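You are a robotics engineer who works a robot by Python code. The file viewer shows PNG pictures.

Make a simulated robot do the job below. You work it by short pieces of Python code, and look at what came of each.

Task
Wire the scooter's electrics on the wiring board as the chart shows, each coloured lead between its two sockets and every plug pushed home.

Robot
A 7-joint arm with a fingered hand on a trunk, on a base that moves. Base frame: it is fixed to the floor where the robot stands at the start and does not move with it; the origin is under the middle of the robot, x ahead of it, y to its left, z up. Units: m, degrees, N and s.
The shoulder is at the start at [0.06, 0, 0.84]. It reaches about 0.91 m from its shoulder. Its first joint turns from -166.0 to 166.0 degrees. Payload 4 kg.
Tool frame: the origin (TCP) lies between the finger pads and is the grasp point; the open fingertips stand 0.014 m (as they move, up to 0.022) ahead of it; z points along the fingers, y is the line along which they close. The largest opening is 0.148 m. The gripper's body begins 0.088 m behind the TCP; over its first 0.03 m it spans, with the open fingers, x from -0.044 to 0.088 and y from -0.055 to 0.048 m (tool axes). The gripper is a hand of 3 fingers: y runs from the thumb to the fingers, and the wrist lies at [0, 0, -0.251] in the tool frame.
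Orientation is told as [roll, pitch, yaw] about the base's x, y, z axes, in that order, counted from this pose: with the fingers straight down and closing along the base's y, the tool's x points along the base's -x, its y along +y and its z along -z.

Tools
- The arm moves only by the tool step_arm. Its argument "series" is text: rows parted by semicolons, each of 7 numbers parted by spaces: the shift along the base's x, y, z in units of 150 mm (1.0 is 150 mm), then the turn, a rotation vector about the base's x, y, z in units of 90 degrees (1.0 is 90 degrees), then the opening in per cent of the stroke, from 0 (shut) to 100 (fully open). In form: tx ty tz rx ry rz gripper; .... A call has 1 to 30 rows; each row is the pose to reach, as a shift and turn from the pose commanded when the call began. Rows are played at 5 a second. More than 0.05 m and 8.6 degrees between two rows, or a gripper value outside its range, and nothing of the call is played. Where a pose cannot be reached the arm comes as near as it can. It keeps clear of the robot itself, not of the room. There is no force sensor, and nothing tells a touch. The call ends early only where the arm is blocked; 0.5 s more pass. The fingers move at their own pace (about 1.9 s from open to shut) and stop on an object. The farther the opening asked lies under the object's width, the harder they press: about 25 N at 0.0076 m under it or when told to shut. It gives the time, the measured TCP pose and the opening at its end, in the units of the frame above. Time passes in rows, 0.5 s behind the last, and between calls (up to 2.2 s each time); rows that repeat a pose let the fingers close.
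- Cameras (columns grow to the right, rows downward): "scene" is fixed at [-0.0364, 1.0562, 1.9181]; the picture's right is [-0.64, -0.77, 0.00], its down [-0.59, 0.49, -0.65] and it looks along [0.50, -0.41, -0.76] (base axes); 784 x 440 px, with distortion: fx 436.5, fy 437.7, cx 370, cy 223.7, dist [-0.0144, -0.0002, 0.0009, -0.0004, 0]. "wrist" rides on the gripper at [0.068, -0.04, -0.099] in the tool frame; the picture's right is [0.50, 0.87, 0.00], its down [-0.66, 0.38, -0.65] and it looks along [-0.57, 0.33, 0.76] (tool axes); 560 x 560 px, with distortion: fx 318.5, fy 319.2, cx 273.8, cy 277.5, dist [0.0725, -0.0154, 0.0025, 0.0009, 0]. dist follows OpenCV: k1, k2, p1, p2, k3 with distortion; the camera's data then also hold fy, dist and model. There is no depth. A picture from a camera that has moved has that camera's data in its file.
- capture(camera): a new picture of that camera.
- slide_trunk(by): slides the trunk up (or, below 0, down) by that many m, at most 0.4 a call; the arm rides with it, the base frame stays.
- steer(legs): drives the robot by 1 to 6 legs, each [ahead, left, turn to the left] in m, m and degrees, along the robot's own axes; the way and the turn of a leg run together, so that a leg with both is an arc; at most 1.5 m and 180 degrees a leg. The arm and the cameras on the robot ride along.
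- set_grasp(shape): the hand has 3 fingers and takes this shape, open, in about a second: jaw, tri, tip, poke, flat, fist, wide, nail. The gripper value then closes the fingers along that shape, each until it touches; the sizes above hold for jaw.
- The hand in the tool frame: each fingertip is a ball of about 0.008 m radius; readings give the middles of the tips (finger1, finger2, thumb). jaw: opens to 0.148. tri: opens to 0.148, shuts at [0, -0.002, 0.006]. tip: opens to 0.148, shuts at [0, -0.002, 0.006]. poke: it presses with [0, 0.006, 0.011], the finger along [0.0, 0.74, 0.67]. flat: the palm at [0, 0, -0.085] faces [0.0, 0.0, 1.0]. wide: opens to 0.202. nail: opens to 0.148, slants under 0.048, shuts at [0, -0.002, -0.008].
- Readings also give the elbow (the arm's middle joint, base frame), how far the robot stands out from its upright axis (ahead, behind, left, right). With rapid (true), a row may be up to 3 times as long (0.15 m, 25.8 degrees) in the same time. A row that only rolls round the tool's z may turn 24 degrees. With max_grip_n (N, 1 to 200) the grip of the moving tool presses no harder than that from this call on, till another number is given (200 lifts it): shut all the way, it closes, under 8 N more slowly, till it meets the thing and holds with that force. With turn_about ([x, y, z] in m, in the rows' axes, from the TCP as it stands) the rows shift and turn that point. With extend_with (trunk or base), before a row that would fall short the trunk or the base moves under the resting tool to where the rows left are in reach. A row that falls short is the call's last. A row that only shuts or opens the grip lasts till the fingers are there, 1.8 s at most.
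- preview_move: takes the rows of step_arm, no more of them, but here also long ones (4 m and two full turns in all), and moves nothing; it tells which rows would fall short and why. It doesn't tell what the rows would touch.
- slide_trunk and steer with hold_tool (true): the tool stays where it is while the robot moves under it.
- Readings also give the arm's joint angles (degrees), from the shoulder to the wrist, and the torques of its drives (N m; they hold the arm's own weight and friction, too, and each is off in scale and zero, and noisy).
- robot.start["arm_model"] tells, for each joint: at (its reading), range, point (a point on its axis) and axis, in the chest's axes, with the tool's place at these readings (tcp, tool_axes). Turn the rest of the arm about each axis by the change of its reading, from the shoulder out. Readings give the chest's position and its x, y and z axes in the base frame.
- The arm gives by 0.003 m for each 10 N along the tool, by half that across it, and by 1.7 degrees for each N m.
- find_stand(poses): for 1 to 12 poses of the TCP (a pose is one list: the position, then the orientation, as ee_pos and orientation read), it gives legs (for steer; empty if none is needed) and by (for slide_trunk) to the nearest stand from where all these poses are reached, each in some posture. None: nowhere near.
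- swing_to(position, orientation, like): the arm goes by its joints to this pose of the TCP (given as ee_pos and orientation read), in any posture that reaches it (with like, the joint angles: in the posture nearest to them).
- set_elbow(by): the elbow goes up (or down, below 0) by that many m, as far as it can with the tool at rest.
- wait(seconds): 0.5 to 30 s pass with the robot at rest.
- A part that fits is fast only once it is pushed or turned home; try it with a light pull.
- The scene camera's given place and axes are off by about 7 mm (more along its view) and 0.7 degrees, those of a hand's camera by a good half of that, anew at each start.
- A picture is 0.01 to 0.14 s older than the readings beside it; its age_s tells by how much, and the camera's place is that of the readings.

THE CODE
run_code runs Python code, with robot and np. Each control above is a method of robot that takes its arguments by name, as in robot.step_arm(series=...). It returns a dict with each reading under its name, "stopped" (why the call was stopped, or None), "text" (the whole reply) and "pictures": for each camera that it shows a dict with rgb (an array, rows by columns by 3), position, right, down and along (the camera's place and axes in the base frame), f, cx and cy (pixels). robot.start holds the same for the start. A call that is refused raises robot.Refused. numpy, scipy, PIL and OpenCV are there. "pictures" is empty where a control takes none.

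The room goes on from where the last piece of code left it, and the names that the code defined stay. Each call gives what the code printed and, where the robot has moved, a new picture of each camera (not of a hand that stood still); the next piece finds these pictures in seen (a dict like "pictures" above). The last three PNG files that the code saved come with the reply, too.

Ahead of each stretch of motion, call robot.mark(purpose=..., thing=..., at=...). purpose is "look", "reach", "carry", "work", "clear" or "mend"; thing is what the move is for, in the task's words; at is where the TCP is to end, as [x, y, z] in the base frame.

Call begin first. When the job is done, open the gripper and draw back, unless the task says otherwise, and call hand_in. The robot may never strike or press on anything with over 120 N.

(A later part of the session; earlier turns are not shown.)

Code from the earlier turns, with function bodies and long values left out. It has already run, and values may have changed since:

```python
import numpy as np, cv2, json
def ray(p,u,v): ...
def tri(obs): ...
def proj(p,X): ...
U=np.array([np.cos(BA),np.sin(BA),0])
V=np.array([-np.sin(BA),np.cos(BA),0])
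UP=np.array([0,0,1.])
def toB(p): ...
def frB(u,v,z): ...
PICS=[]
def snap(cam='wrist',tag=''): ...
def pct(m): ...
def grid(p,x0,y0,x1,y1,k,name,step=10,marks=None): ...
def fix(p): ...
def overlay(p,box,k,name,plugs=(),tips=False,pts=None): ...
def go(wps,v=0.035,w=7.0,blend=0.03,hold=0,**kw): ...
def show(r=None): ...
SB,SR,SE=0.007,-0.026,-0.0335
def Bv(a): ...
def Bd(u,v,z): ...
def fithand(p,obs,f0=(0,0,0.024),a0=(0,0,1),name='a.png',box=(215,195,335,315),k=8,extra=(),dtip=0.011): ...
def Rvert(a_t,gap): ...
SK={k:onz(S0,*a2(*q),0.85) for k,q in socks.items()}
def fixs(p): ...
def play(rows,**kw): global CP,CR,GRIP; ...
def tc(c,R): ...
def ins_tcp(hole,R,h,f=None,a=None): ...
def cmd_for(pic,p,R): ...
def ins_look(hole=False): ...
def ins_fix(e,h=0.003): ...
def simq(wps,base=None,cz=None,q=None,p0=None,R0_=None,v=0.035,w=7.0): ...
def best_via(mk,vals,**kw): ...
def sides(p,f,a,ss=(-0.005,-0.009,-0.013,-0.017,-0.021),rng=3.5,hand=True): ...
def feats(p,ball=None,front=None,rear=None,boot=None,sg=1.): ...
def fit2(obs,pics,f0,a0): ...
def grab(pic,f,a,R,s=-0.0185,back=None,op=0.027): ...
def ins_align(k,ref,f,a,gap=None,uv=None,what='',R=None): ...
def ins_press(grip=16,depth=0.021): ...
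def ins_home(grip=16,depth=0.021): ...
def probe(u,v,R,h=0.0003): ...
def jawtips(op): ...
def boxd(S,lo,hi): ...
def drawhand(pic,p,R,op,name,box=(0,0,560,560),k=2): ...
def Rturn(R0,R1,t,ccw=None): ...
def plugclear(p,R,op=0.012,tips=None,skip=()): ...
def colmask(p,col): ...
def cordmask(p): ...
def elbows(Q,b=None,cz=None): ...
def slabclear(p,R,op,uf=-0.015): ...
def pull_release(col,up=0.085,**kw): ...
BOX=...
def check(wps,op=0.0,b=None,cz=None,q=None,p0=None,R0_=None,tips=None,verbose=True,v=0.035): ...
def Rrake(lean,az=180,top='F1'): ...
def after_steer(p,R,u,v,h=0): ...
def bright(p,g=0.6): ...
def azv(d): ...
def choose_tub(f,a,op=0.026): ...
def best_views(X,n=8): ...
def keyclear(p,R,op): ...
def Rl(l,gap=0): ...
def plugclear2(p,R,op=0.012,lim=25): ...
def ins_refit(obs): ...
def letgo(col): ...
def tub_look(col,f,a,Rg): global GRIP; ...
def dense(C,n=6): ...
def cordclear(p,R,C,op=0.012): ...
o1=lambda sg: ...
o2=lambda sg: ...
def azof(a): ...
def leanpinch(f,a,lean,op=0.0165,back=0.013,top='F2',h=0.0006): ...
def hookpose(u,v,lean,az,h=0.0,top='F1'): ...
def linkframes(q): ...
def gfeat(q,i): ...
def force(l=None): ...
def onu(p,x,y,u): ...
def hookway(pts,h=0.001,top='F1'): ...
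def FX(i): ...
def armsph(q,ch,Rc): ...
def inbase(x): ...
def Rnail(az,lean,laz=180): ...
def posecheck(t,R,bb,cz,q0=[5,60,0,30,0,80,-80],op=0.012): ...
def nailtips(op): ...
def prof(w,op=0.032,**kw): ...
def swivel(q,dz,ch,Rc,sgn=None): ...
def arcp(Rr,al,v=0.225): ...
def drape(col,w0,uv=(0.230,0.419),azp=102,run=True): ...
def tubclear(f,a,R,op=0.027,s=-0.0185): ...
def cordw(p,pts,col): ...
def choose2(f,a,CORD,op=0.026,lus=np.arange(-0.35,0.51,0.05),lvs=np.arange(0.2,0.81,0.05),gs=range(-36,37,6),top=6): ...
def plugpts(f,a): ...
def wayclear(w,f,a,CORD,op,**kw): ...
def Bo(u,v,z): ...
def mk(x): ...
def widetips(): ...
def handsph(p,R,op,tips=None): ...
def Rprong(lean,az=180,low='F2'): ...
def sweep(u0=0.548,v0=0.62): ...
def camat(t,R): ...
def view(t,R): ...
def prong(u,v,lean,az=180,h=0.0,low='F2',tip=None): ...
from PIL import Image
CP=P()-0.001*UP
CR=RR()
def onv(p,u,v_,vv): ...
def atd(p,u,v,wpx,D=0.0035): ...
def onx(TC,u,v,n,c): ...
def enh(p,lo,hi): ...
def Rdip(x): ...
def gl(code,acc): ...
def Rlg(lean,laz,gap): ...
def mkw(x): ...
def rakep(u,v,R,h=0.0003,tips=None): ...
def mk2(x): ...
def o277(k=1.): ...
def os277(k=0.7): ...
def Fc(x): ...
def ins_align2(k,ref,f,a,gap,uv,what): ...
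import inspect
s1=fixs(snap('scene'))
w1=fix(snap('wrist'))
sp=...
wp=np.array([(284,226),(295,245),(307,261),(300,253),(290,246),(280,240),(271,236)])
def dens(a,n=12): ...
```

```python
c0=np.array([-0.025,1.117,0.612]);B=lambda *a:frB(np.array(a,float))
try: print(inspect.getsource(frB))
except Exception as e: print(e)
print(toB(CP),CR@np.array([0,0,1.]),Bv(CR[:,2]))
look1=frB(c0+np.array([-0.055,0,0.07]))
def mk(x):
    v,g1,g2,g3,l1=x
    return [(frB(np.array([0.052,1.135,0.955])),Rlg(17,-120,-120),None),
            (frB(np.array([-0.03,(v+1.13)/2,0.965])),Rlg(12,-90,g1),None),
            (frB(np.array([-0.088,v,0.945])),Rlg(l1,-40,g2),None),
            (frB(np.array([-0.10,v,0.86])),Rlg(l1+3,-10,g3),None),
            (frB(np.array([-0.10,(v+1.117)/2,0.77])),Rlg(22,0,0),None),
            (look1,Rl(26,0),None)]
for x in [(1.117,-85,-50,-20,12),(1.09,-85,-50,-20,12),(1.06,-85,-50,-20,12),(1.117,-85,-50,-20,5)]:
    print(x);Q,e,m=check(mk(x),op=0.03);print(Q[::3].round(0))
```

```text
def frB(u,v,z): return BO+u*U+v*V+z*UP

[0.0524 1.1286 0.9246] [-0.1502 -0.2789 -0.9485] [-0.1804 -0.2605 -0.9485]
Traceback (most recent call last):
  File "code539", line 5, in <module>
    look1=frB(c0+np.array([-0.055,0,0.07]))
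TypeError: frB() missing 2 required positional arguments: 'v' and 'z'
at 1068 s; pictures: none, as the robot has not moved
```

```python
c0=frB(-0.025,1.117,0.612)
look1=c0-0.055*U+0.07*UP
def mk(x):
    v,g1,g2,g3,l1=x
    return [(frB(0.052,1.135,0.955),Rlg(17,-120,-120),None),
            (frB(-0.03,(v+1.13)/2,0.965),Rlg(12,-90,g1),None),
            (frB(-0.088,v,0.945),Rlg(l1,-40,g2),None),
            (frB(-0.10,v,0.86),Rlg(l1+3,-10,g3),None),
            (frB(-0.10,(v+1.117)/2,0.77),Rlg(22,0,0),None),
            (look1,Rl(26,0),None)]
for x in [(1.117,-85,-50,-20,12),(1.09,-85,-50,-20,12),(1.06,-85,-50,-20,12),(1.117,-85,-50,-20,5)]:
    print(x);Q,e,m=check(mk(x),op=0.03);print(Q[::3].round(0))
```

```text
(1.117, -85, -50, -20, 12)
rows 23 ik err 0.0001 q end [ -4.  57. -20. 138. -28. -44.  20.] travel 627 max|q| [ 46.  57.  38. 146.  48.  74. 140.] min q4 83.0 
  clear mm {}
[[ 12.  40.  20.  83. -29.  73. 140.]
 [ 16.  32.  24.  90. -29.  70. 128.]
 [ 26.  21.  30. 107. -27.  59. 107.]
 [ 35.  12.  35. 120. -24.  48.  84.]
 [ 44.   6.  38. 131. -17.  35.  55.]
 [ 46.  11.  36. 139. -25.  19.  40.]
 [  9.  23.  -7. 145. -48.  -9.  41.]
 [ -4.  49. -21. 142. -33. -39.  22.]]
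(1.09, -85, -50, -20, 12)
rows 23 ik err 0.0002 q end [  2.  55. -15. 138. -25. -42.  13.] travel 616 max|q| [ 51.  55.  37. 145.  45.  74. 140.] min q4 83.0 
  clear mm {}
[[ 12.  40.  20.  83. -29.  73. 140.]
 [ 17.  32.  24.  90. -29.  70. 128.]
 [ 27.  21.  30. 106. -28.  59. 106.]
 [ 37.  13.  34. 119. -24.  47.  81.]
 [ 48.   7.  37. 130. -17.  35.  50.]
 [ 51.  13.  36. 138. -23.  19.  33.]
 [ 21.  23.   1. 144. -45.  -7.  33.]
 [  3.  47. -16. 142. -30. -36.  15.]]
(1.06, -85, -50, -20, 12)
rows 23 ik err 0.0002 q end [  7.  54. -10. 138. -22. -40.   7.] travel 608 max|q| [ 56.  54.  37. 143.  42.  74. 140.] min q4 83.0 
  clear mm {}
[[ 12.  40.  20.  83. -29.  73. 140.]
 [ 17.  32.  24.  90. -29.  70. 127.]
 [ 28.  21.  29. 106. -28.  59. 104.]
 [ 40.  13.  33. 119. -24.  47.  77.]
 [ 52.   8.  36. 129. -17.  35.  45.]
 [ 56.  14.  37. 136. -22.  20.  26.]
 [ 31.  25.   8. 142. -42.  -6.  24.]
 [  9.  47. -11. 141. -27. -34.   9.]]
(1.117, -85, -50, -20, 5)
rows 24 ik err 0.0002 q end [ -4.  57. -21. 138. -28. -44.  20.] travel 647 max|q| [ 48.  57.  40. 145.  51.  74. 140.] min q4 83.0 
  clear mm {}
[[ 12.  40.  20.  83. -29.  73. 140.]
 [ 16.  32.  24.  90. -29.  70. 128.]
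 [ 25.  22.  30. 106. -28.  60. 108.]
 [ 36.  14.  35. 117. -22.  50.  83.]
 [ 46.  10.  39. 125. -14.  43.  53.]
 [ 48.  14.  40. 132. -20.  31.  37.]
 [ 38.  21.  25. 140. -43.  10.  38.]
 [ -3.  40. -21. 144. -38. -32.  24.]
 [ -4.  57. -21. 138. -28. -44.  20.]]
at 1068 s; pictures: none, as the robot has not moved
```

```python
robot.mark(purpose='reach',thing='free yellow plug',at=list(map(float,c0)))
w=mk((1.08,-85,-50,-20,12))
w=[(p_,R_,None if i<1 else pct(0.033)) for i,(p_,R_,g_) in enumerate(w)]
r=go(w);show();print(force())
p1=fix(snap('wrist'));s2=fixs(snap('scene'))
grid(p1,180,100,400,340,4,'a.png',marks=proj(p1,[c0]))
```

```text
t 1073.0 stopped None B [-0.0802  1.1184  0.68  ] ori [25.9, 0.1, -83.8] open 0.0319 meas-cmd mm [-0.4  1.4 -2. ] [ 0.1  0.1 -0.2]
  q [4.8, 54.5, -11.7, 138.6, -22.5, -40.8, 9.4] tq [0.29, -10.15, -1.07, 0.48, 0.14, -0.73, -0.03] chest z 1.0592
  tips [[21.0, 12.1, 5.6], [-21.0, 12.2, 5.9], [0.6, -24.9, 6.0]]
(array([ 0.1, -0. , -1.1]), array([-0.1 , -0.35,  0.33,  0.37,  0.08, -0.12, -0.02]))
at 1073 s; pictures: scene, wrist, a.png
```

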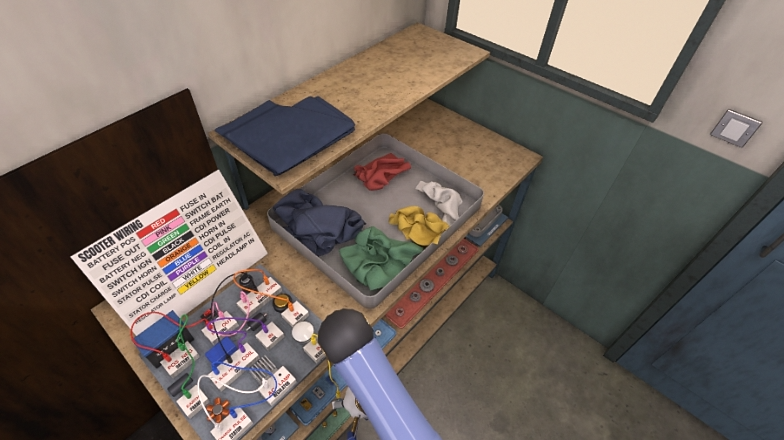

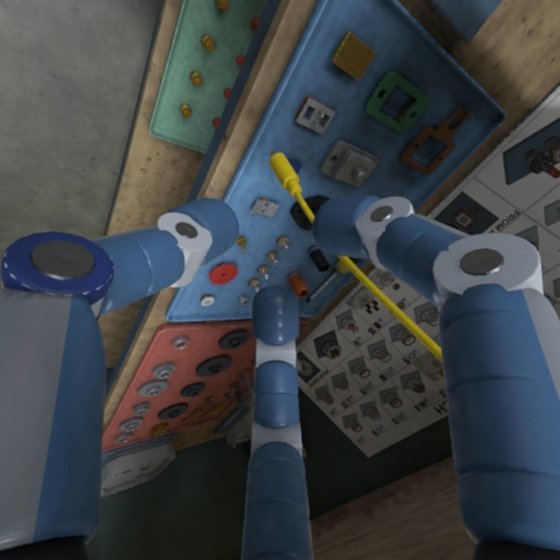

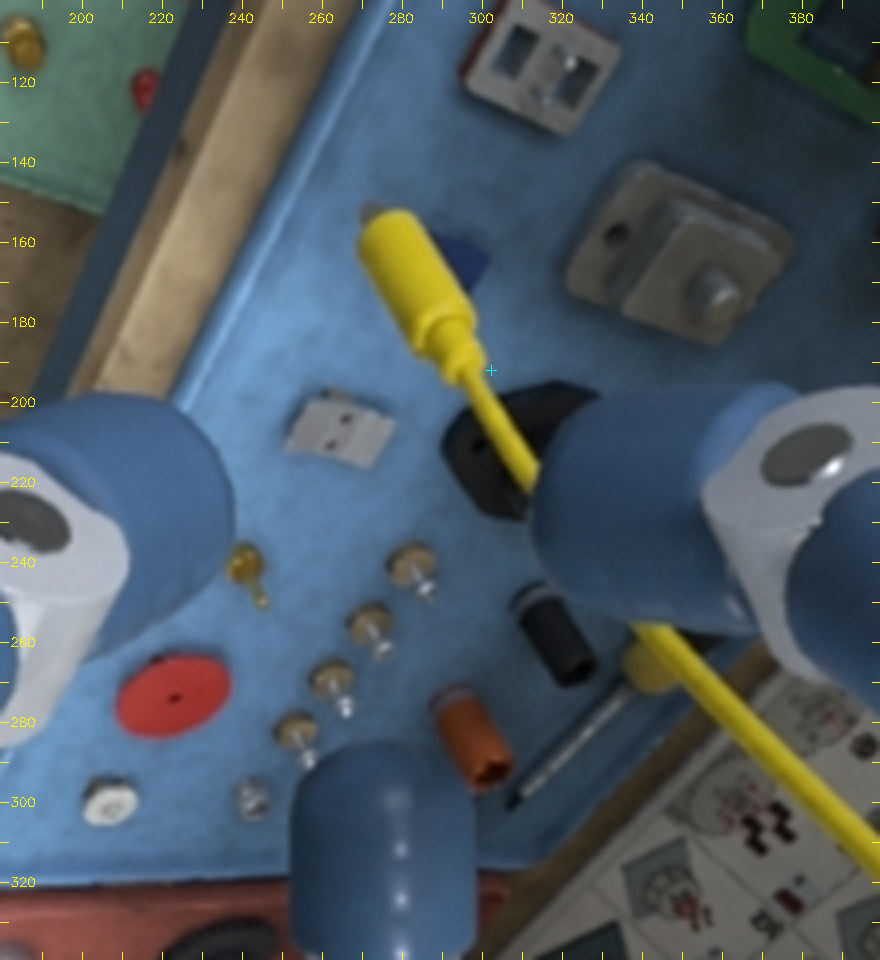

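```python
grid(p1,255,135,320,215,10,'a.png');grid(s1,325,378,350,405,24,'b.png',step=5)
print(SB,SR,SE)
f,a=fit2(feats(p1,front=(277.5,160.5),rear=(290,181.5),boot=(295.5,191.5))+feats(s1,front=(337.5,395.5),rear=(337.3,392),sg=0.7),[p1],c0-0.03*UP,-UP)
overlay(p1,(255,135,320,215),10,'c.png',plugs=[(f,a)])
```

```text
0.007 -0.026 -0.0335
widths [17.7 17.8 18.  18.3 18.3]
res [-0.2 -0.3  0.9  1.6 -0.3 -1.2  0.2  0.4  0.3  0.9 -0.4 -0.1 -0.3  0.  -0.4  0.  -0.6  0.1 -0.3  0. ] sd mm [1.6 0.7 2.1] deg [2.5 1.2]
front [-0.0147  1.1103  0.5614] axis [ 0.0098  0.0492 -0.9987] grasp pt [-0.0149  1.1093  0.5804]
at 1073 s; pictures: a.png, b.png, c.png
```

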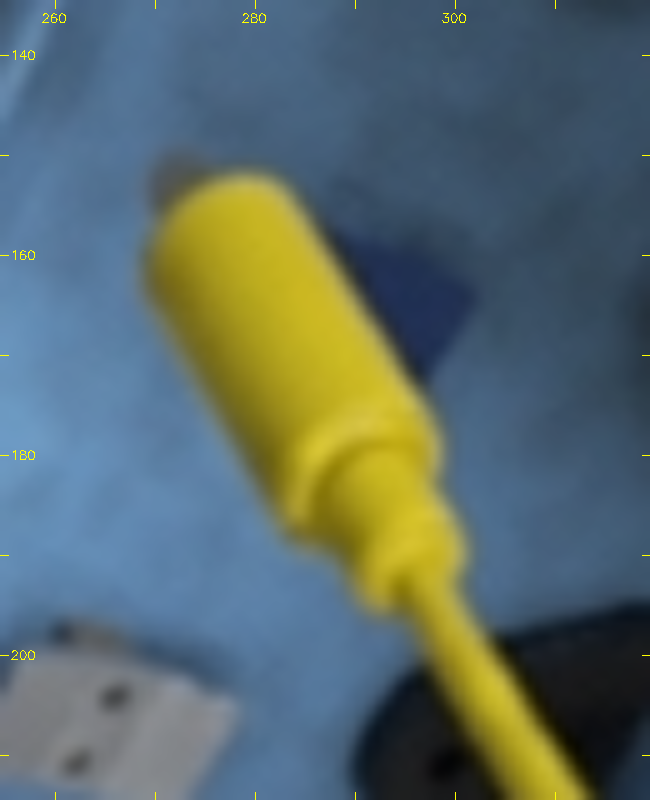

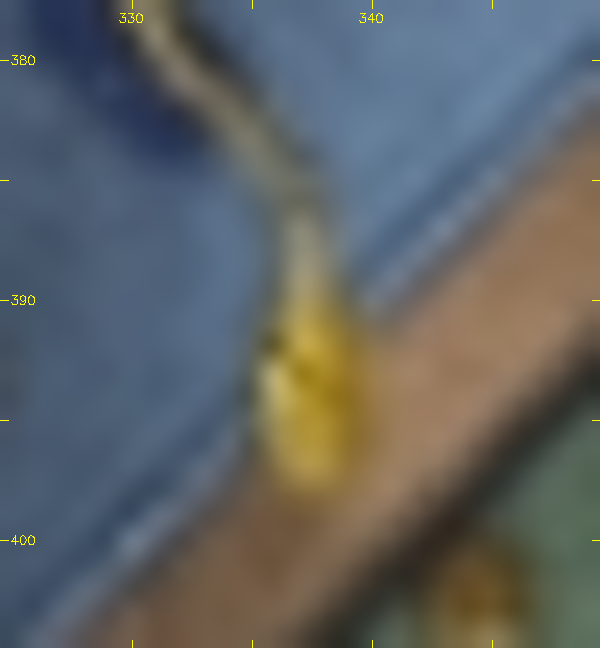

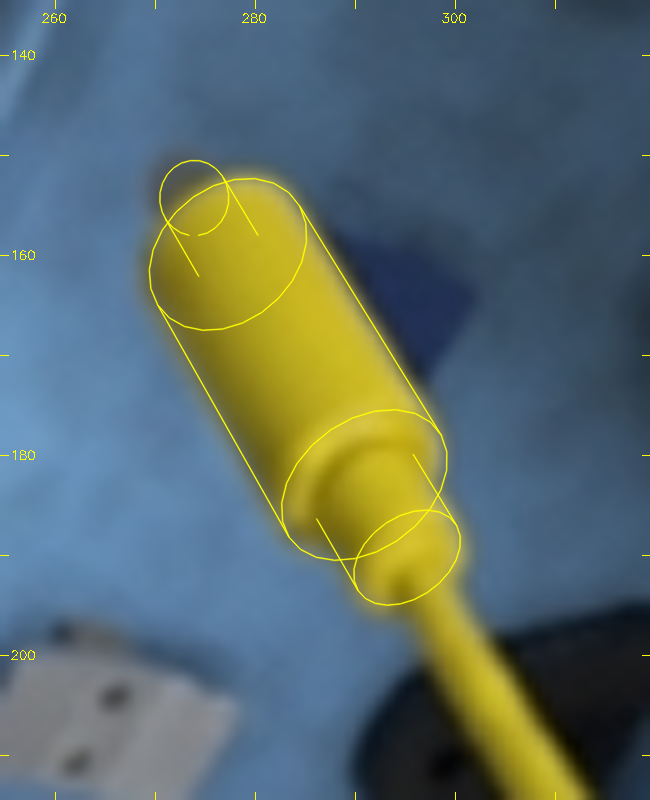

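```python
for i,p in enumerate(PICS):
    if p['cam']=='wrist' and p['P'][2]<0.78 and i>330:
        z=Bv(p['R'][:,2]);y=Bv(p['R'][:,1]);print(i,toB(p['P']).round(3),'lean',np.degrees(np.arccos(-z[2])).round(1),'az',np.degrees(np.arctan2(z[1],z[0])).round(0),'gap',np.degrees(np.arctan2(y[1],y[0])).round(0),(p['tips']*1e3).round(0).tolist())
c=f-0.019*a
Rg=Rl(28,0)
w=[(c-0.026*U+0.034*UP,Rg,None),(tc(f-0.017*a,Rg),Rg,None)]
Q,e,m=check(w,op=0.033);print(Q.round(0))
```

```text
347 [-0.081  1.186  0.772] lean 28.0 az 0.0 gap 0.0 [[21.0, 12.0, 6.0], [-20.0, 12.0, 5.0], [-0.0, -24.0, 6.0]]
349 [-0.05   1.175  0.727] lean 28.7 az 0.0 gap -0.0 [[21.0, 12.0, 6.0], [-20.0, 12.0, 5.0], [-0.0, -24.0, 6.0]]
350 [-0.024  1.177  0.695] lean 29.2 az -0.0 gap -10.0 [[21.0, 12.0, 6.0], [-20.0, 12.0, 5.0], [-0.0, -24.0, 6.0]]
351 [-0.025  1.178  0.694] lean 29.2 az -0.0 gap -10.0 [[11.0, 6.0, 6.0], [-10.0, 6.0, 5.0], [0.0, -11.0, 5.0]]
392 [-0.073  1.065  0.756] lean 28.7 az 7.0 gap 8.0 [[21.0, 12.0, 6.0], [-21.0, 12.0, 6.0], [-0.0, -25.0, 6.0]]
394 [-0.046  1.06   0.707] lean 28.3 az 7.0 gap 6.0 [[21.0, 12.0, 6.0], [-21.0, 12.0, 6.0], [-0.0, -25.0, 6.0]]
396 [-0.023  1.067  0.68 ] lean 27.9 az 6.0 gap 6.0 [[21.0, 12.0, 6.0], [-21.0, 12.0, 6.0], [-0.0, -25.0, 6.0]]
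397 [-0.02   1.065  0.679] lean 27.9 az 6.0 gap 6.0 [[13.0, 7.0, 5.0], [-14.0, 6.0, 6.0], [-0.0, -14.0, 6.0]]
398 [-0.02   1.065  0.679] lean 27.9 az 6.0 gap 6.0 [[13.0, 7.0, 5.0], [-14.0, 6.0, 6.0], [-0.0, -14.0, 6.0]]
399 [-0.02   1.065  0.676] lean 27.8 az 6.0 gap 6.0 [[10.0, 7.0, 6.0], [-12.0, 6.0, 5.0], [-0.0, -11.0, 4.0]]
446 [-0.094  1.276  0.698] lean 25.8 az -0.0 gap -0.0 [[21.0, 12.0, 6.0], [-21.0, 12.0, 6.0], [0.0, -25.0, 6.0]]
448 [-0.054  1.267  0.619] lean 28.0 az 1.0 gap 0.0 [[21.0, 12.0, 6.0], [-21.0, 12.0, 6.0], [0.0, -25.0, 6.0]]
449 [-0.027  1.265  0.581] lean 28.0 az -1.0 gap -0.0 [[21.0, 12.0, 6.0], [-21.0, 12.0, 6.0], [0.0, -25.0, 6.0]]
450 [-0.029  1.268  0.578] lean 28.0 az -1.0 gap -0.0 [[11.0, 6.0, 6.0], [-11.0, 7.0, 4.0], [0.0, -14.0, 6.0]]
488 [-0.08   1.118  0.68 ] lean 25.9 az 0.0 gap -0.0 [[21.0, 12.0, 6.0], [-21.0, 12.0, 6.0], [1.0, -25.0, 6.0]]
rows 6 ik err 0.0001 q end [  6.  73.  -9. 117. -20. -40.  11.] travel 51 max|q| [  6.  73.  12. 139.  23.  42.  11.] min q4 117.0 
  clear mm {}
[[  5.  54. -12. 139. -22. -41.   9.]
 [  5.  56. -12. 137. -23. -41.   9.]
 [  5.  59. -11. 134. -22. -42.   9.]
 [  6.  64. -11. 129. -21. -42.  10.]
 [  6.  69. -10. 123. -21. -42.  10.]
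 [  6.  71. -10. 119. -20. -40.  10.]
 [  6.  73.  -9. 117. -20. -40.  11.]]
at 1073 s; pictures: none, as the robot has not moved
```

```python
r=go([(c-0.026*U+0.034*UP-0.001*V,Rg,None)],v=0.03);show()
p2=fix(snap('wrist'))
overlay(p2,(230,160,350,290),7,'a.png',plugs=[(f,a)])
```

```text
t 1074.5 stopped None B [-0.0394  1.1093  0.6148] ori [27.8, 0.1, -83.6] open 0.0319 meas-cmd mm [1.4 1.1 0.4] [0.1 0.2 0. ]
  q [5.3, 67.4, -10.6, 125.1, -21.2, -42.2, 10.6] tq [0.05, -11.2, -1.43, -0.18, 0.14, -0.54, 0.02] chest z 1.0589
  tips [[21.0, 12.1, 5.6], [-21.0, 12.2, 5.9], [0.6, -24.9, 6.0]]
at 1074 s; pictures: scene, wrist, a.png
```

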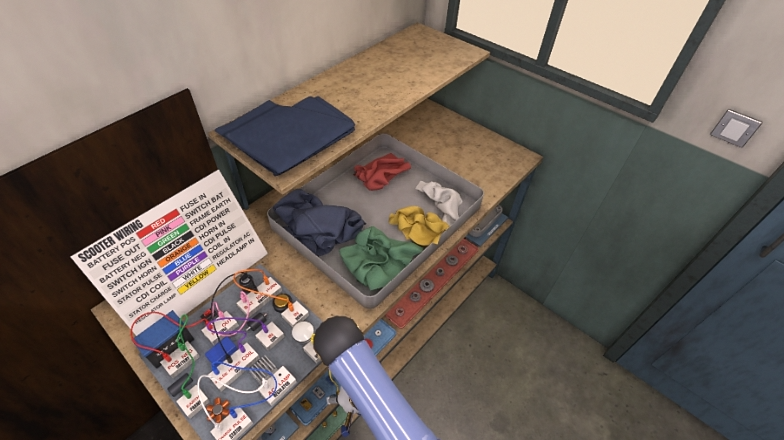

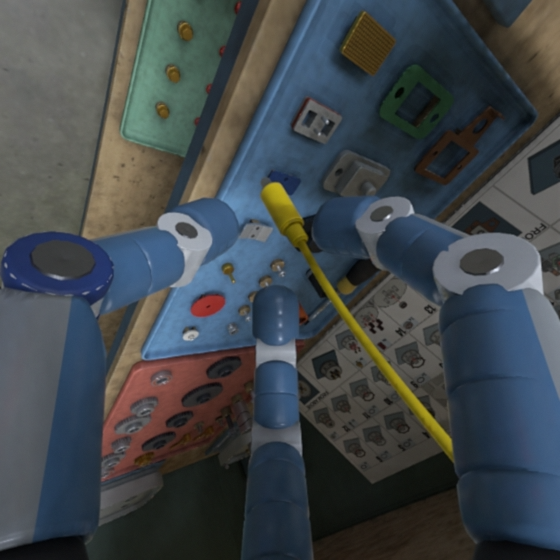

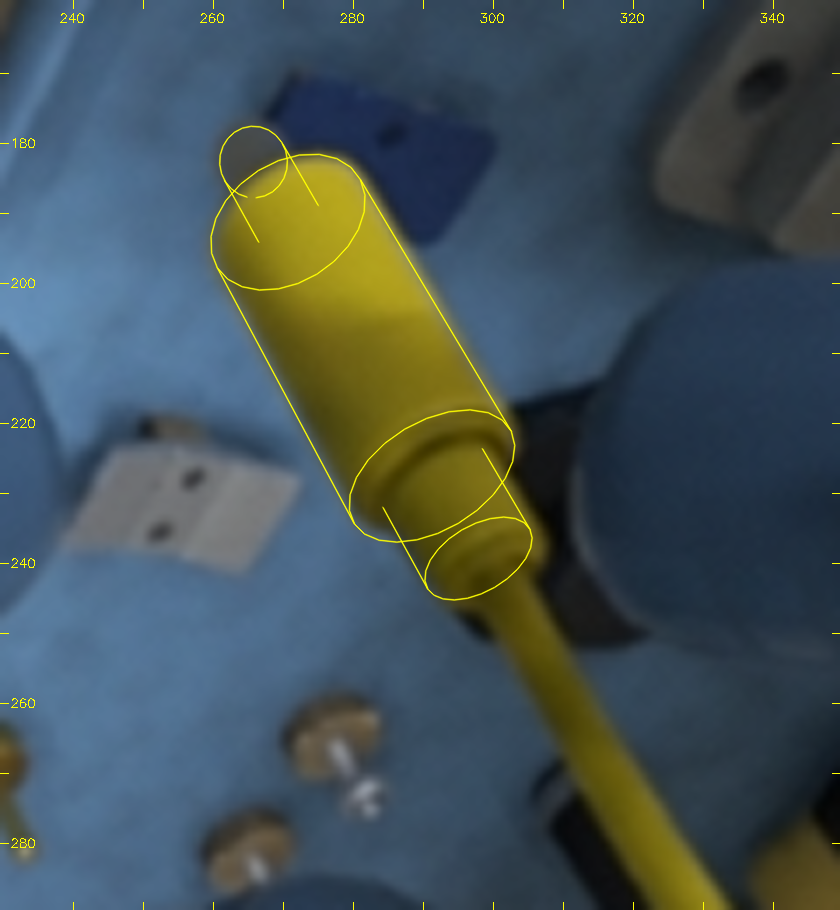

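```python
f,a=fit2(feats(p1,front=(277.3,160.2),rear=(290.5,182.3),boot=(295.5,190.8),sg=1.5)+feats(p2,front=(271.3,191.2),rear=(292.3,227.6),boot=(299.3,239.6))+feats(s1,front=(337.5,395.5),rear=(337.3,392),sg=1.),[p1,p2],f,a)
tg=tc(f-0.017*a,Rg);cp,cr=cmd_for(p2,tg,Rg)
print(toB(tg),toB(cp))
r=go([(cp,cr,None)],v=0.018);show()
p3=fix(snap('wrist'))
overlay(p3,(225,185,345,335),6,'a.png',plugs=[(f,a)],tips=True)
```

```text
widths [17.7 17.9 18.1 18.3 18.3]
widths [24.7 25.  25.2 25.1 25.3]
res [ 0.1 -0.1  0.7  0.6  0.3 -0.2 -0.3  0.1 -0.3  0.3 -0.5 -0.   0.1  0.3  0.1  0.6 -0.4 -0.5 -0.4 -0.4 -0.6 -0.5 -0.6 -0.5 -0.4 -0.6 -0.6  0.5 -0.4  0.4 -0.3
  0.2  0.4  0.1  0.5  0. ] sd mm [0.9 0.5 0.9] deg [1.9 0.7]
front [-0.0148  1.1105  0.5616] axis [-0.0055  0.0516 -0.9987] grasp pt [-0.0147  1.1095  0.5806]
[-0.0175  1.1096  0.5839] [-0.0194  1.1085  0.5839]
t 1075.9 stopped None B [-0.018   1.1103  0.5825] ori [28.2, -0.3, -83.6] open 0.0319 meas-cmd mm [ 1.1  1.9 -1.4] [-0.2 -0.  -0. ]
  q [4.8, 72.7, -9.7, 117.8, -19.5, -40.4, 10.9] tq [0.06, -11.04, -1.51, 0.15, 0.13, -0.67, -0.03] chest z 1.0589
  tips [[21.0, 12.1, 5.6], [-21.0, 12.2, 5.9], [0.6, -24.9, 6.0]]
at 1076 s; pictures: scene, wrist, a.png
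```

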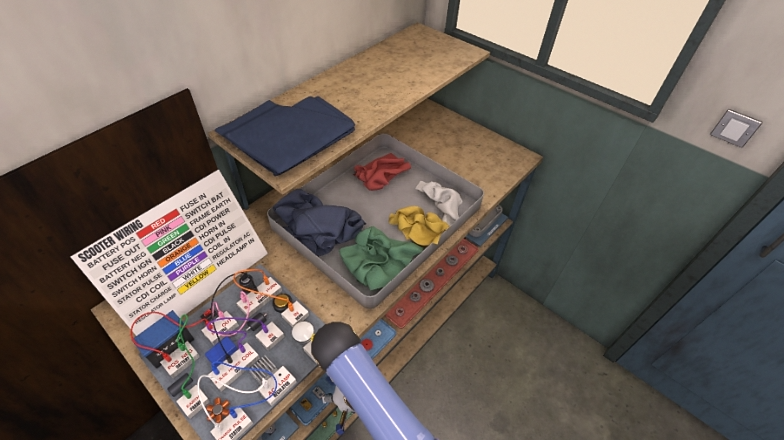

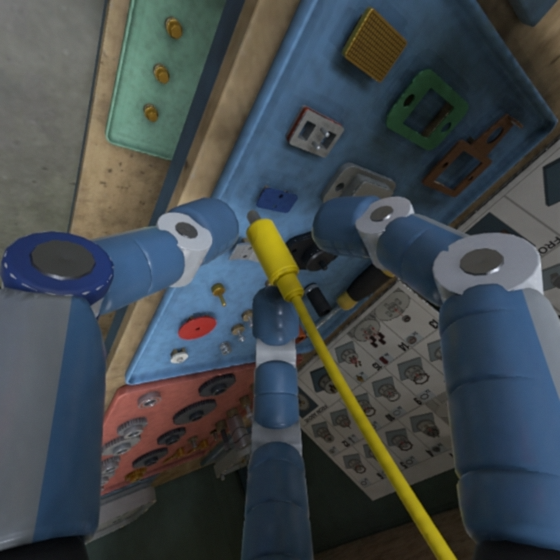

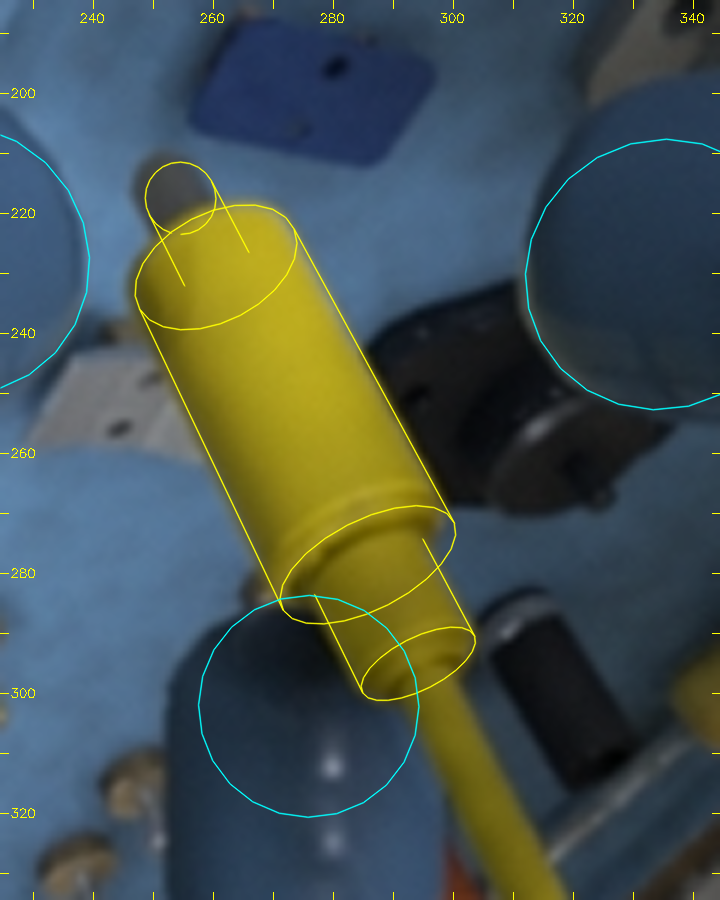

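```python
f3,a3=fit2(feats(p2,front=(271.3,191.2),rear=(292.3,227.6),boot=(299.3,239.6),sg=2)+feats(p3,ball=(252.8,216),front=(259.8,228.3),rear=(284,274.5),boot=(292.8,293.5),sg=0.7),[p3],f,a)
overlay(p3,(225,185,345,335),6,'a.png',plugs=[(f3,a3)],tips=True)
ft=p3['R'].T@(f3-p3['P']);at=p3['R'].T@a3;print('tool f',(ft*1e3).round(1),at.round(3),'pt -17',((ft-0.017*at)*1e3).round(1))
closed=np.array([[.0105,.0062,.0055],[-.0105,.0062,.0055],[0,-.0122,.0055]])
print('tips along',(((closed-ft)@at)*1e3).round(1))
d=p3['R']@(ft-0.017*at-np.array([0,0,0.006]));print('d',(Bv(d)*1e3).round(1))
```

```text
widths [30.  30.3 31.3 31.4 31.7]
res [-0.6 -0.6 -0.7 -1.2 -0.8 -1.4  0.6  0.1 -0.7 -0.8  0.6  2.6  0.1 -1.4 -0.9  0.  -0.3  0.1  0.   0.1] sd mm [0.7 0.5 0.7] deg [1.1 0.5]
front [-0.0158  1.1111  0.5615] axis [ 0.0125  0.0289 -0.9995] grasp pt [-0.016   1.1106  0.5805]
tool f [ 0.5 -8.2 20.1] [ 0.034 -0.461  0.887] pt -17 [-0.1 -0.3  5.1]
tips along [-19.3 -20.  -11.1]
d [-0.7 -0.1  0.7]
at 1076 s; pictures: a.png
```

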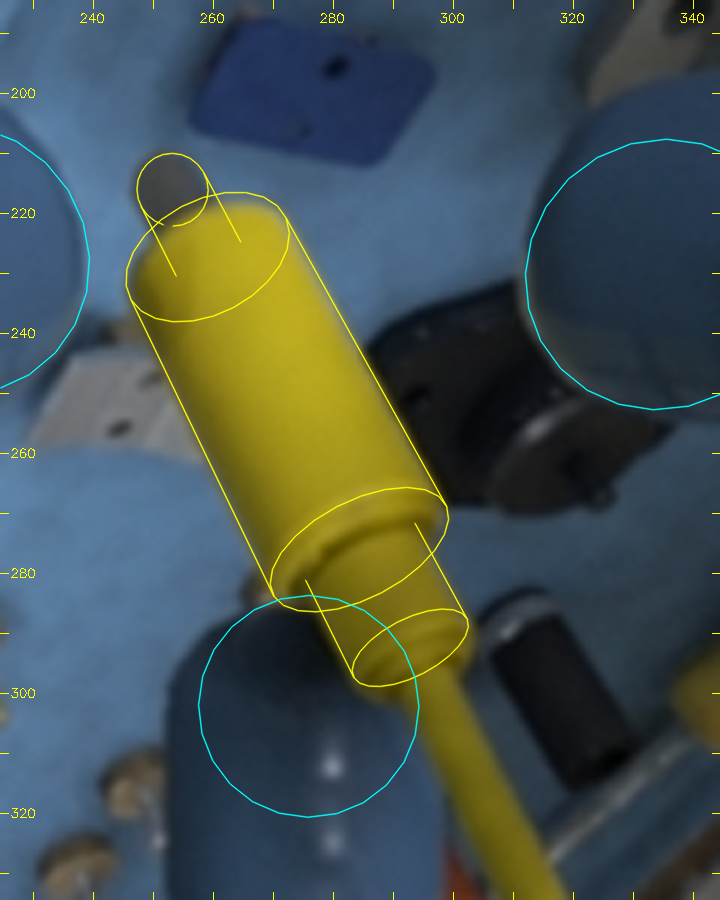

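```python
d=Bd(-0.0008,-0.0002,0.001) if False else (-0.0008*U-0.0002*V+0.001*UP)
r=play([(CP+d,CR,pct(0.009))]*3,max_grip_n=7);show()
p4=fix(snap('wrist'))
overlay(p4,(225,185,345,335),6,'a.png',tips=False)
```

```text
t 1077.0 stopped None B [-0.021   1.1098  0.5857] ori [28.2, -0.3, -83.6] open 0.017 meas-cmd mm [-1.   1.3  0.8] [-0.2 -0.  -0. ]
  q [4.8, 72.4, -9.8, 118.3, -19.5, -40.6, 10.8] tq [0.32, -11.33, -1.44, -0.13, 0.09, -0.62, -0.01] chest z 1.0589
  tips [[11.5, 5.5, 4.3], [-11.3, 6.3, 4.5], [0.4, -13.6, 4.6]]
at 1077 s; pictures: scene, wrist, a.png
```

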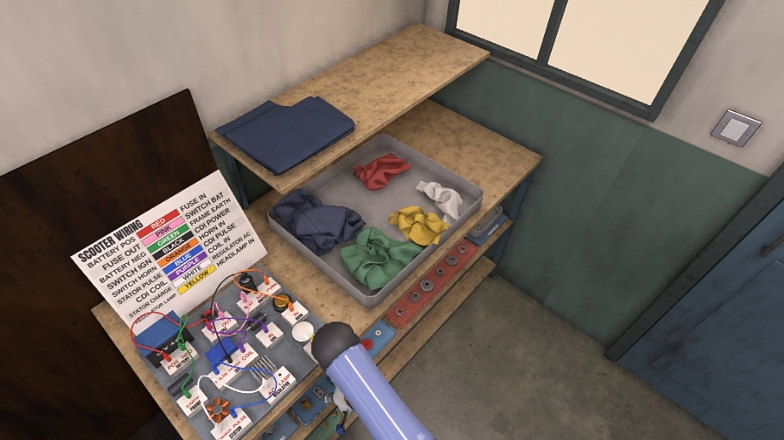

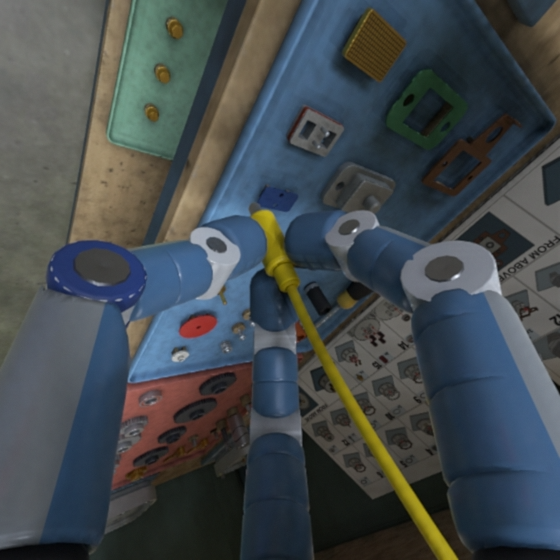

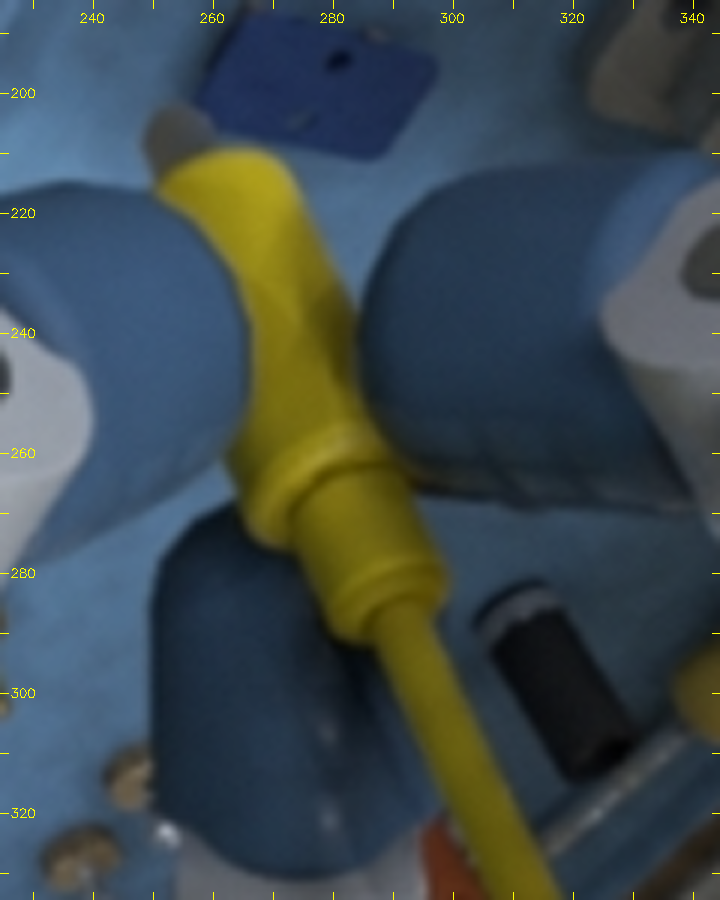

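```python
fh,ah=fithand(p4,[(SB,254.5,208,0.8),(SR,279.3,265.5,0.8),(SE,289.3,284.3,0.8),(0.,260.7,219,1.2)],f0=ft,a0=at,dtip=0.0122)
H=SK['REG_LAMP'];print(toB(H))
for g in (-60,-50,-38,-25,-10,0):
    R_=Rvert(ah,g);p_=ins_tcp(H,R_,-0.0095,fh,ah);print(g,toB(p_).round(3),plugclear2(p_,R_,0.014,lim=40),plugclear2(p_,R_,0.026,lim=40), 'cam',toB(p_+R_@np.array([0.068,-0.04,-0.099])).round(3))
grid(fixs(snap('scene')),190,330,350,440,7,'b.png')
```

```text
res [ 0.1 -0.3  2.   2.  -1.7 -1.6 -0.9  0.1 -0.5  0.2  0.3  0.3] sd mm [0.4 0.3 0.6] deg [0.9 0.6]
f [ 1.8 -8.8 24.5] a [ 0.065 -0.42   0.905] theta 25.1 tips along [-23.7 -25.3 -16.1] dist [12.2 12.6 12.7]
[0.0413 1.2328 0.8598]
-60 [0.04  1.235 0.886] {'REG_AC': (4, 7)} {'REG_AC': (4, 9)} cam [0.067 1.338 0.954]
-50 [0.04  1.235 0.886] {'ST_PULSE': (48, 36), 'REG_AC': (10, 13)} {'ST_PULSE': (48, 36), 'REG_AC': (10, 15)} cam [0.049 1.341 0.954]
-38 [0.039 1.234 0.886] {'ST_PULSE': (50, 38), 'REG_AC': (15, 13)} {'ST_PULSE': (50, 38), 'REG_AC': (17, 15)} cam [0.026 1.34  0.954]
-25 [0.039 1.234 0.886] {'REG_AC': (10, 6)} {'REG_AC': (11, 7)} cam [0.002 1.334 0.954]
-10 [0.039 1.233 0.886] {'REG_AC': (6, -1)} {'REG_AC': (5, -1)} cam [-0.022  1.32   0.954]
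0 [0.039 1.233 0.886] {'REG_AC': (5, -4)} {'REG_AC': (2, -6)} cam [-0.037  1.308  0.954]
at 1077 s; pictures: a.png, b.png
```

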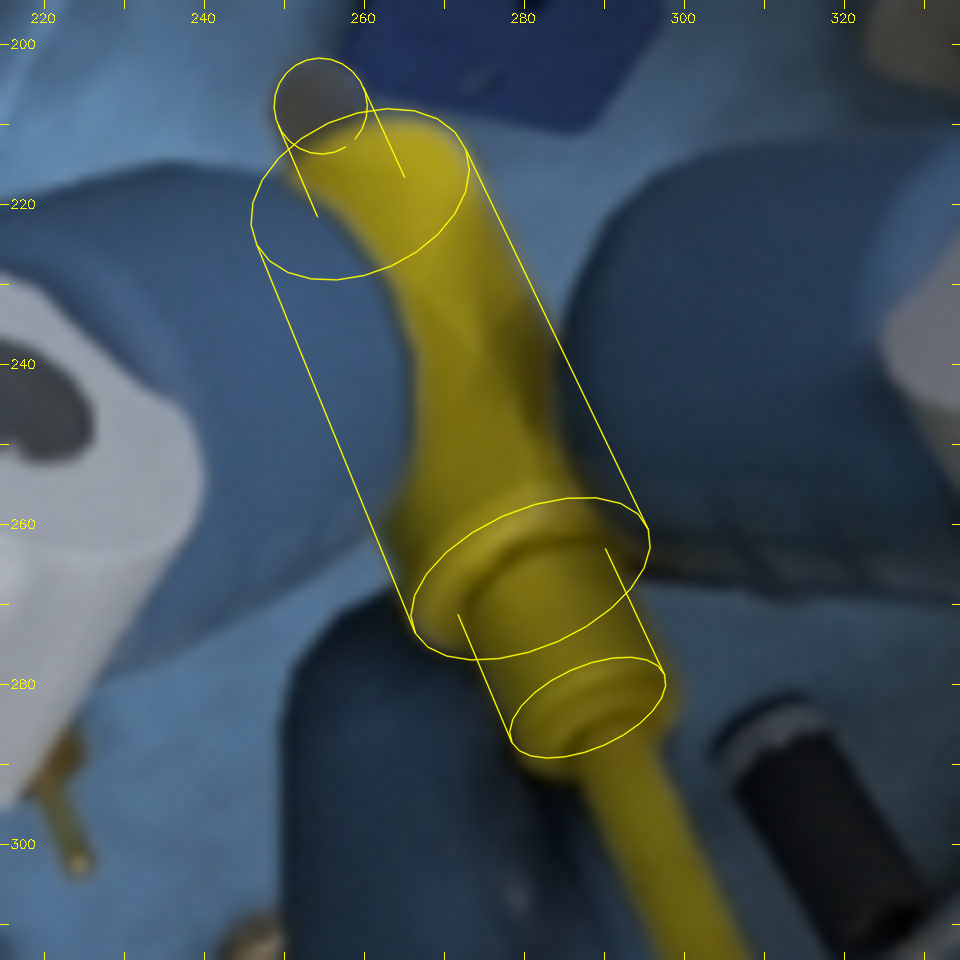

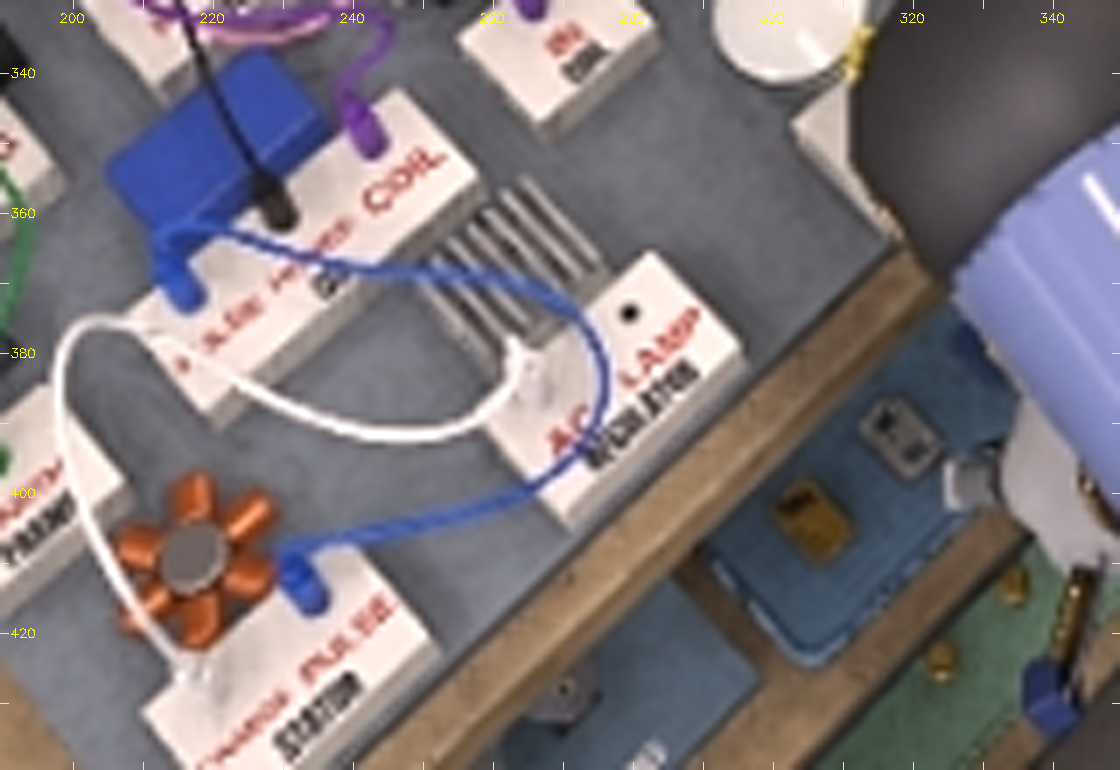

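```python
p5=fix(snap('wrist'));show()
ims=[grid(PICS[i],235,190,325,310,5,None) for i in (351,399,450,451,452,480)]+[grid(p4,235,190,325,310,5,None),grid(p5,235,190,325,310,5,None)]
print([(i,PICS[i]['cam'],(PICS[i]['tips']*1e3).round(1).tolist()) for i in (351,399,450,451,452,453,480)])
Image.fromarray(np.vstack([np.hstack(ims[:4]),np.hstack(ims[4:])])).save('a.png')
```

```text
t 1077.0 stopped None B [-0.021   1.1098  0.5857] ori [28.2, -0.3, -83.6] open 0.017 meas-cmd mm [-1.   1.3  0.8] [-0.2 -0.  -0. ]
  q [4.8, 72.4, -9.8, 118.3, -19.5, -40.6, 10.8] tq [0.32, -11.33, -1.44, -0.13, 0.09, -0.62, -0.01] chest z 1.0589
  tips [[11.5, 5.5, 4.3], [-11.3, 6.3, 4.5], [0.4, -13.6, 4.6]]
[(351, 'wrist', [[10.9, 5.7, 5.6], [-10.0, 6.1, 5.3], [0.4, -11.1, 5.1]]), (399, 'wrist', [[10.3, 6.6, 5.5], [-11.7, 5.8, 4.7], [-0.4, -10.6, 4.3]]), (450, 'wrist', [[11.0, 6.1, 6.2], [-11.2, 7.1, 4.2], [0.2, -14.1, 6.2]]), (451, 'wrist', [[10.4, 5.6, 4.6], [-9.7, 5.3, 4.1], [0.1, -12.9, 4.5]]), (452, 'wrist', [[10.4, 5.6, 4.6], [-9.7, 5.3, 4.1], [0.1, -12.9, 4.5]]), (453, 'wrist', [[10.4, 5.6, 4.6], [-9.8, 5.5, 4.2], [0.1, -12.9, 4.5]]), (480, 'wrist', [[10.2, 4.3, 5.1], [-10.5, 5.5, 4.1], [-0.1, -12.6, 4.6]])]
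at 1077 s; pictures: a.png
```

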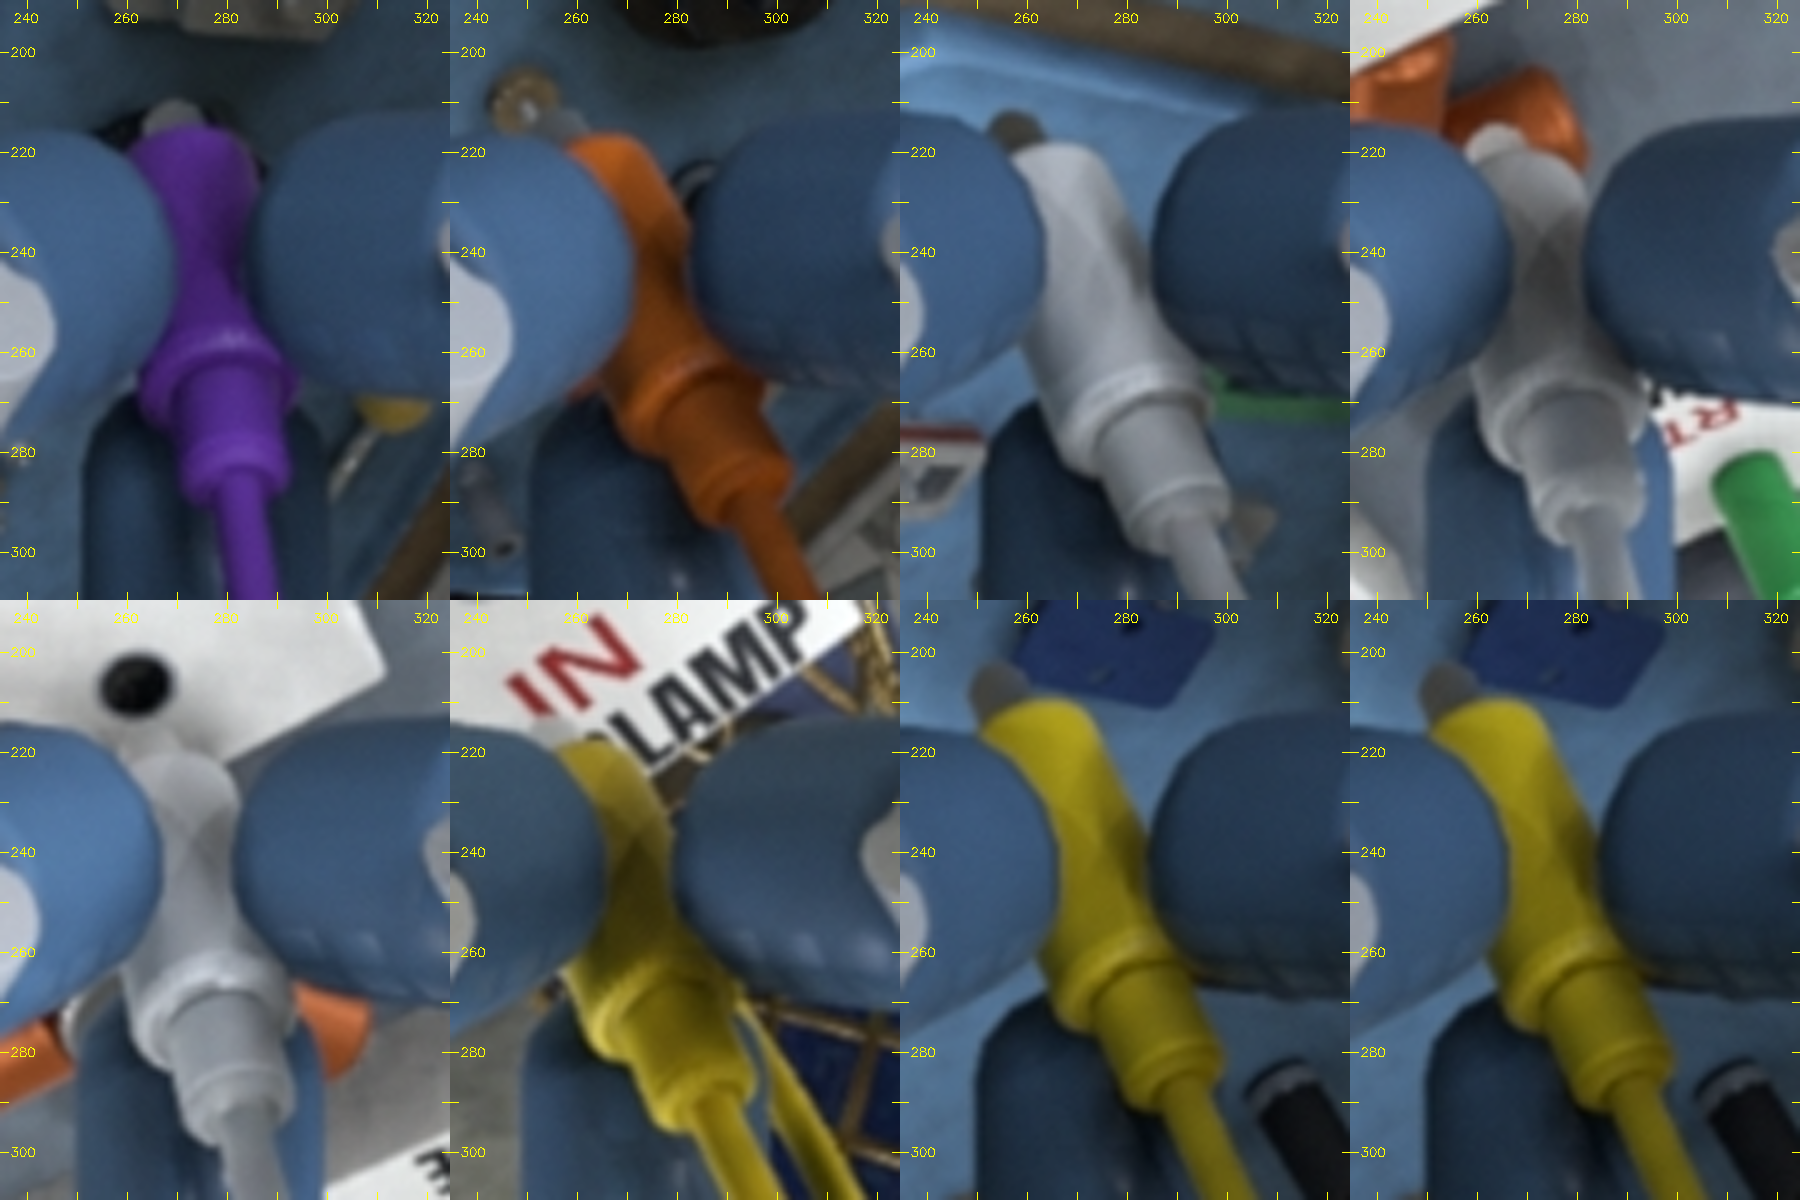

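```python
sN=fixs(snap('scene'))
print([(i,PICS[i]['cam'],toB(PICS[i]['P']).round(3).tolist()) for i in range(451,462)])
ims=[PICS[i]['rgb'] for i in (457,458,460,480) if PICS[i]['cam']=='wrist']
Image.fromarray(np.hstack(ims)).save('a.png')
```

```text
[(451, 'wrist', [0.038, 1.406, 0.918]), (452, 'wrist', [0.042, 1.408, 0.896]), (453, 'wrist', [0.041, 1.409, 0.888]), (454, 'wrist', [0.04, 1.409, 0.878]), (455, 'wrist', [0.041, 1.409, 0.88]), (456, 'scene', [0.041, 1.409, 0.88]), (457, 'wrist', [0.04, 1.41, 0.881]), (458, 'wrist', [0.031, 1.404, 0.926]), (459, 'scene', [-0.073, 1.372, 0.985]), (460, 'wrist', [-0.073, 1.372, 0.985]), (461, 'wrist', [0.11, 0.208, 1.001])]
at 1077 s; pictures: none, as the robot has not moved
```

```python
grid(PICS[460],0,0,560,560,2,'a.png',step=20);grid(PICS[458],0,0,560,560,2,'b.png',step=20)
grid(PICS[459],190,330,350,440,7,'c.png')
```

```text
at 1077 s; pictures: a.png, b.png, c.png
```

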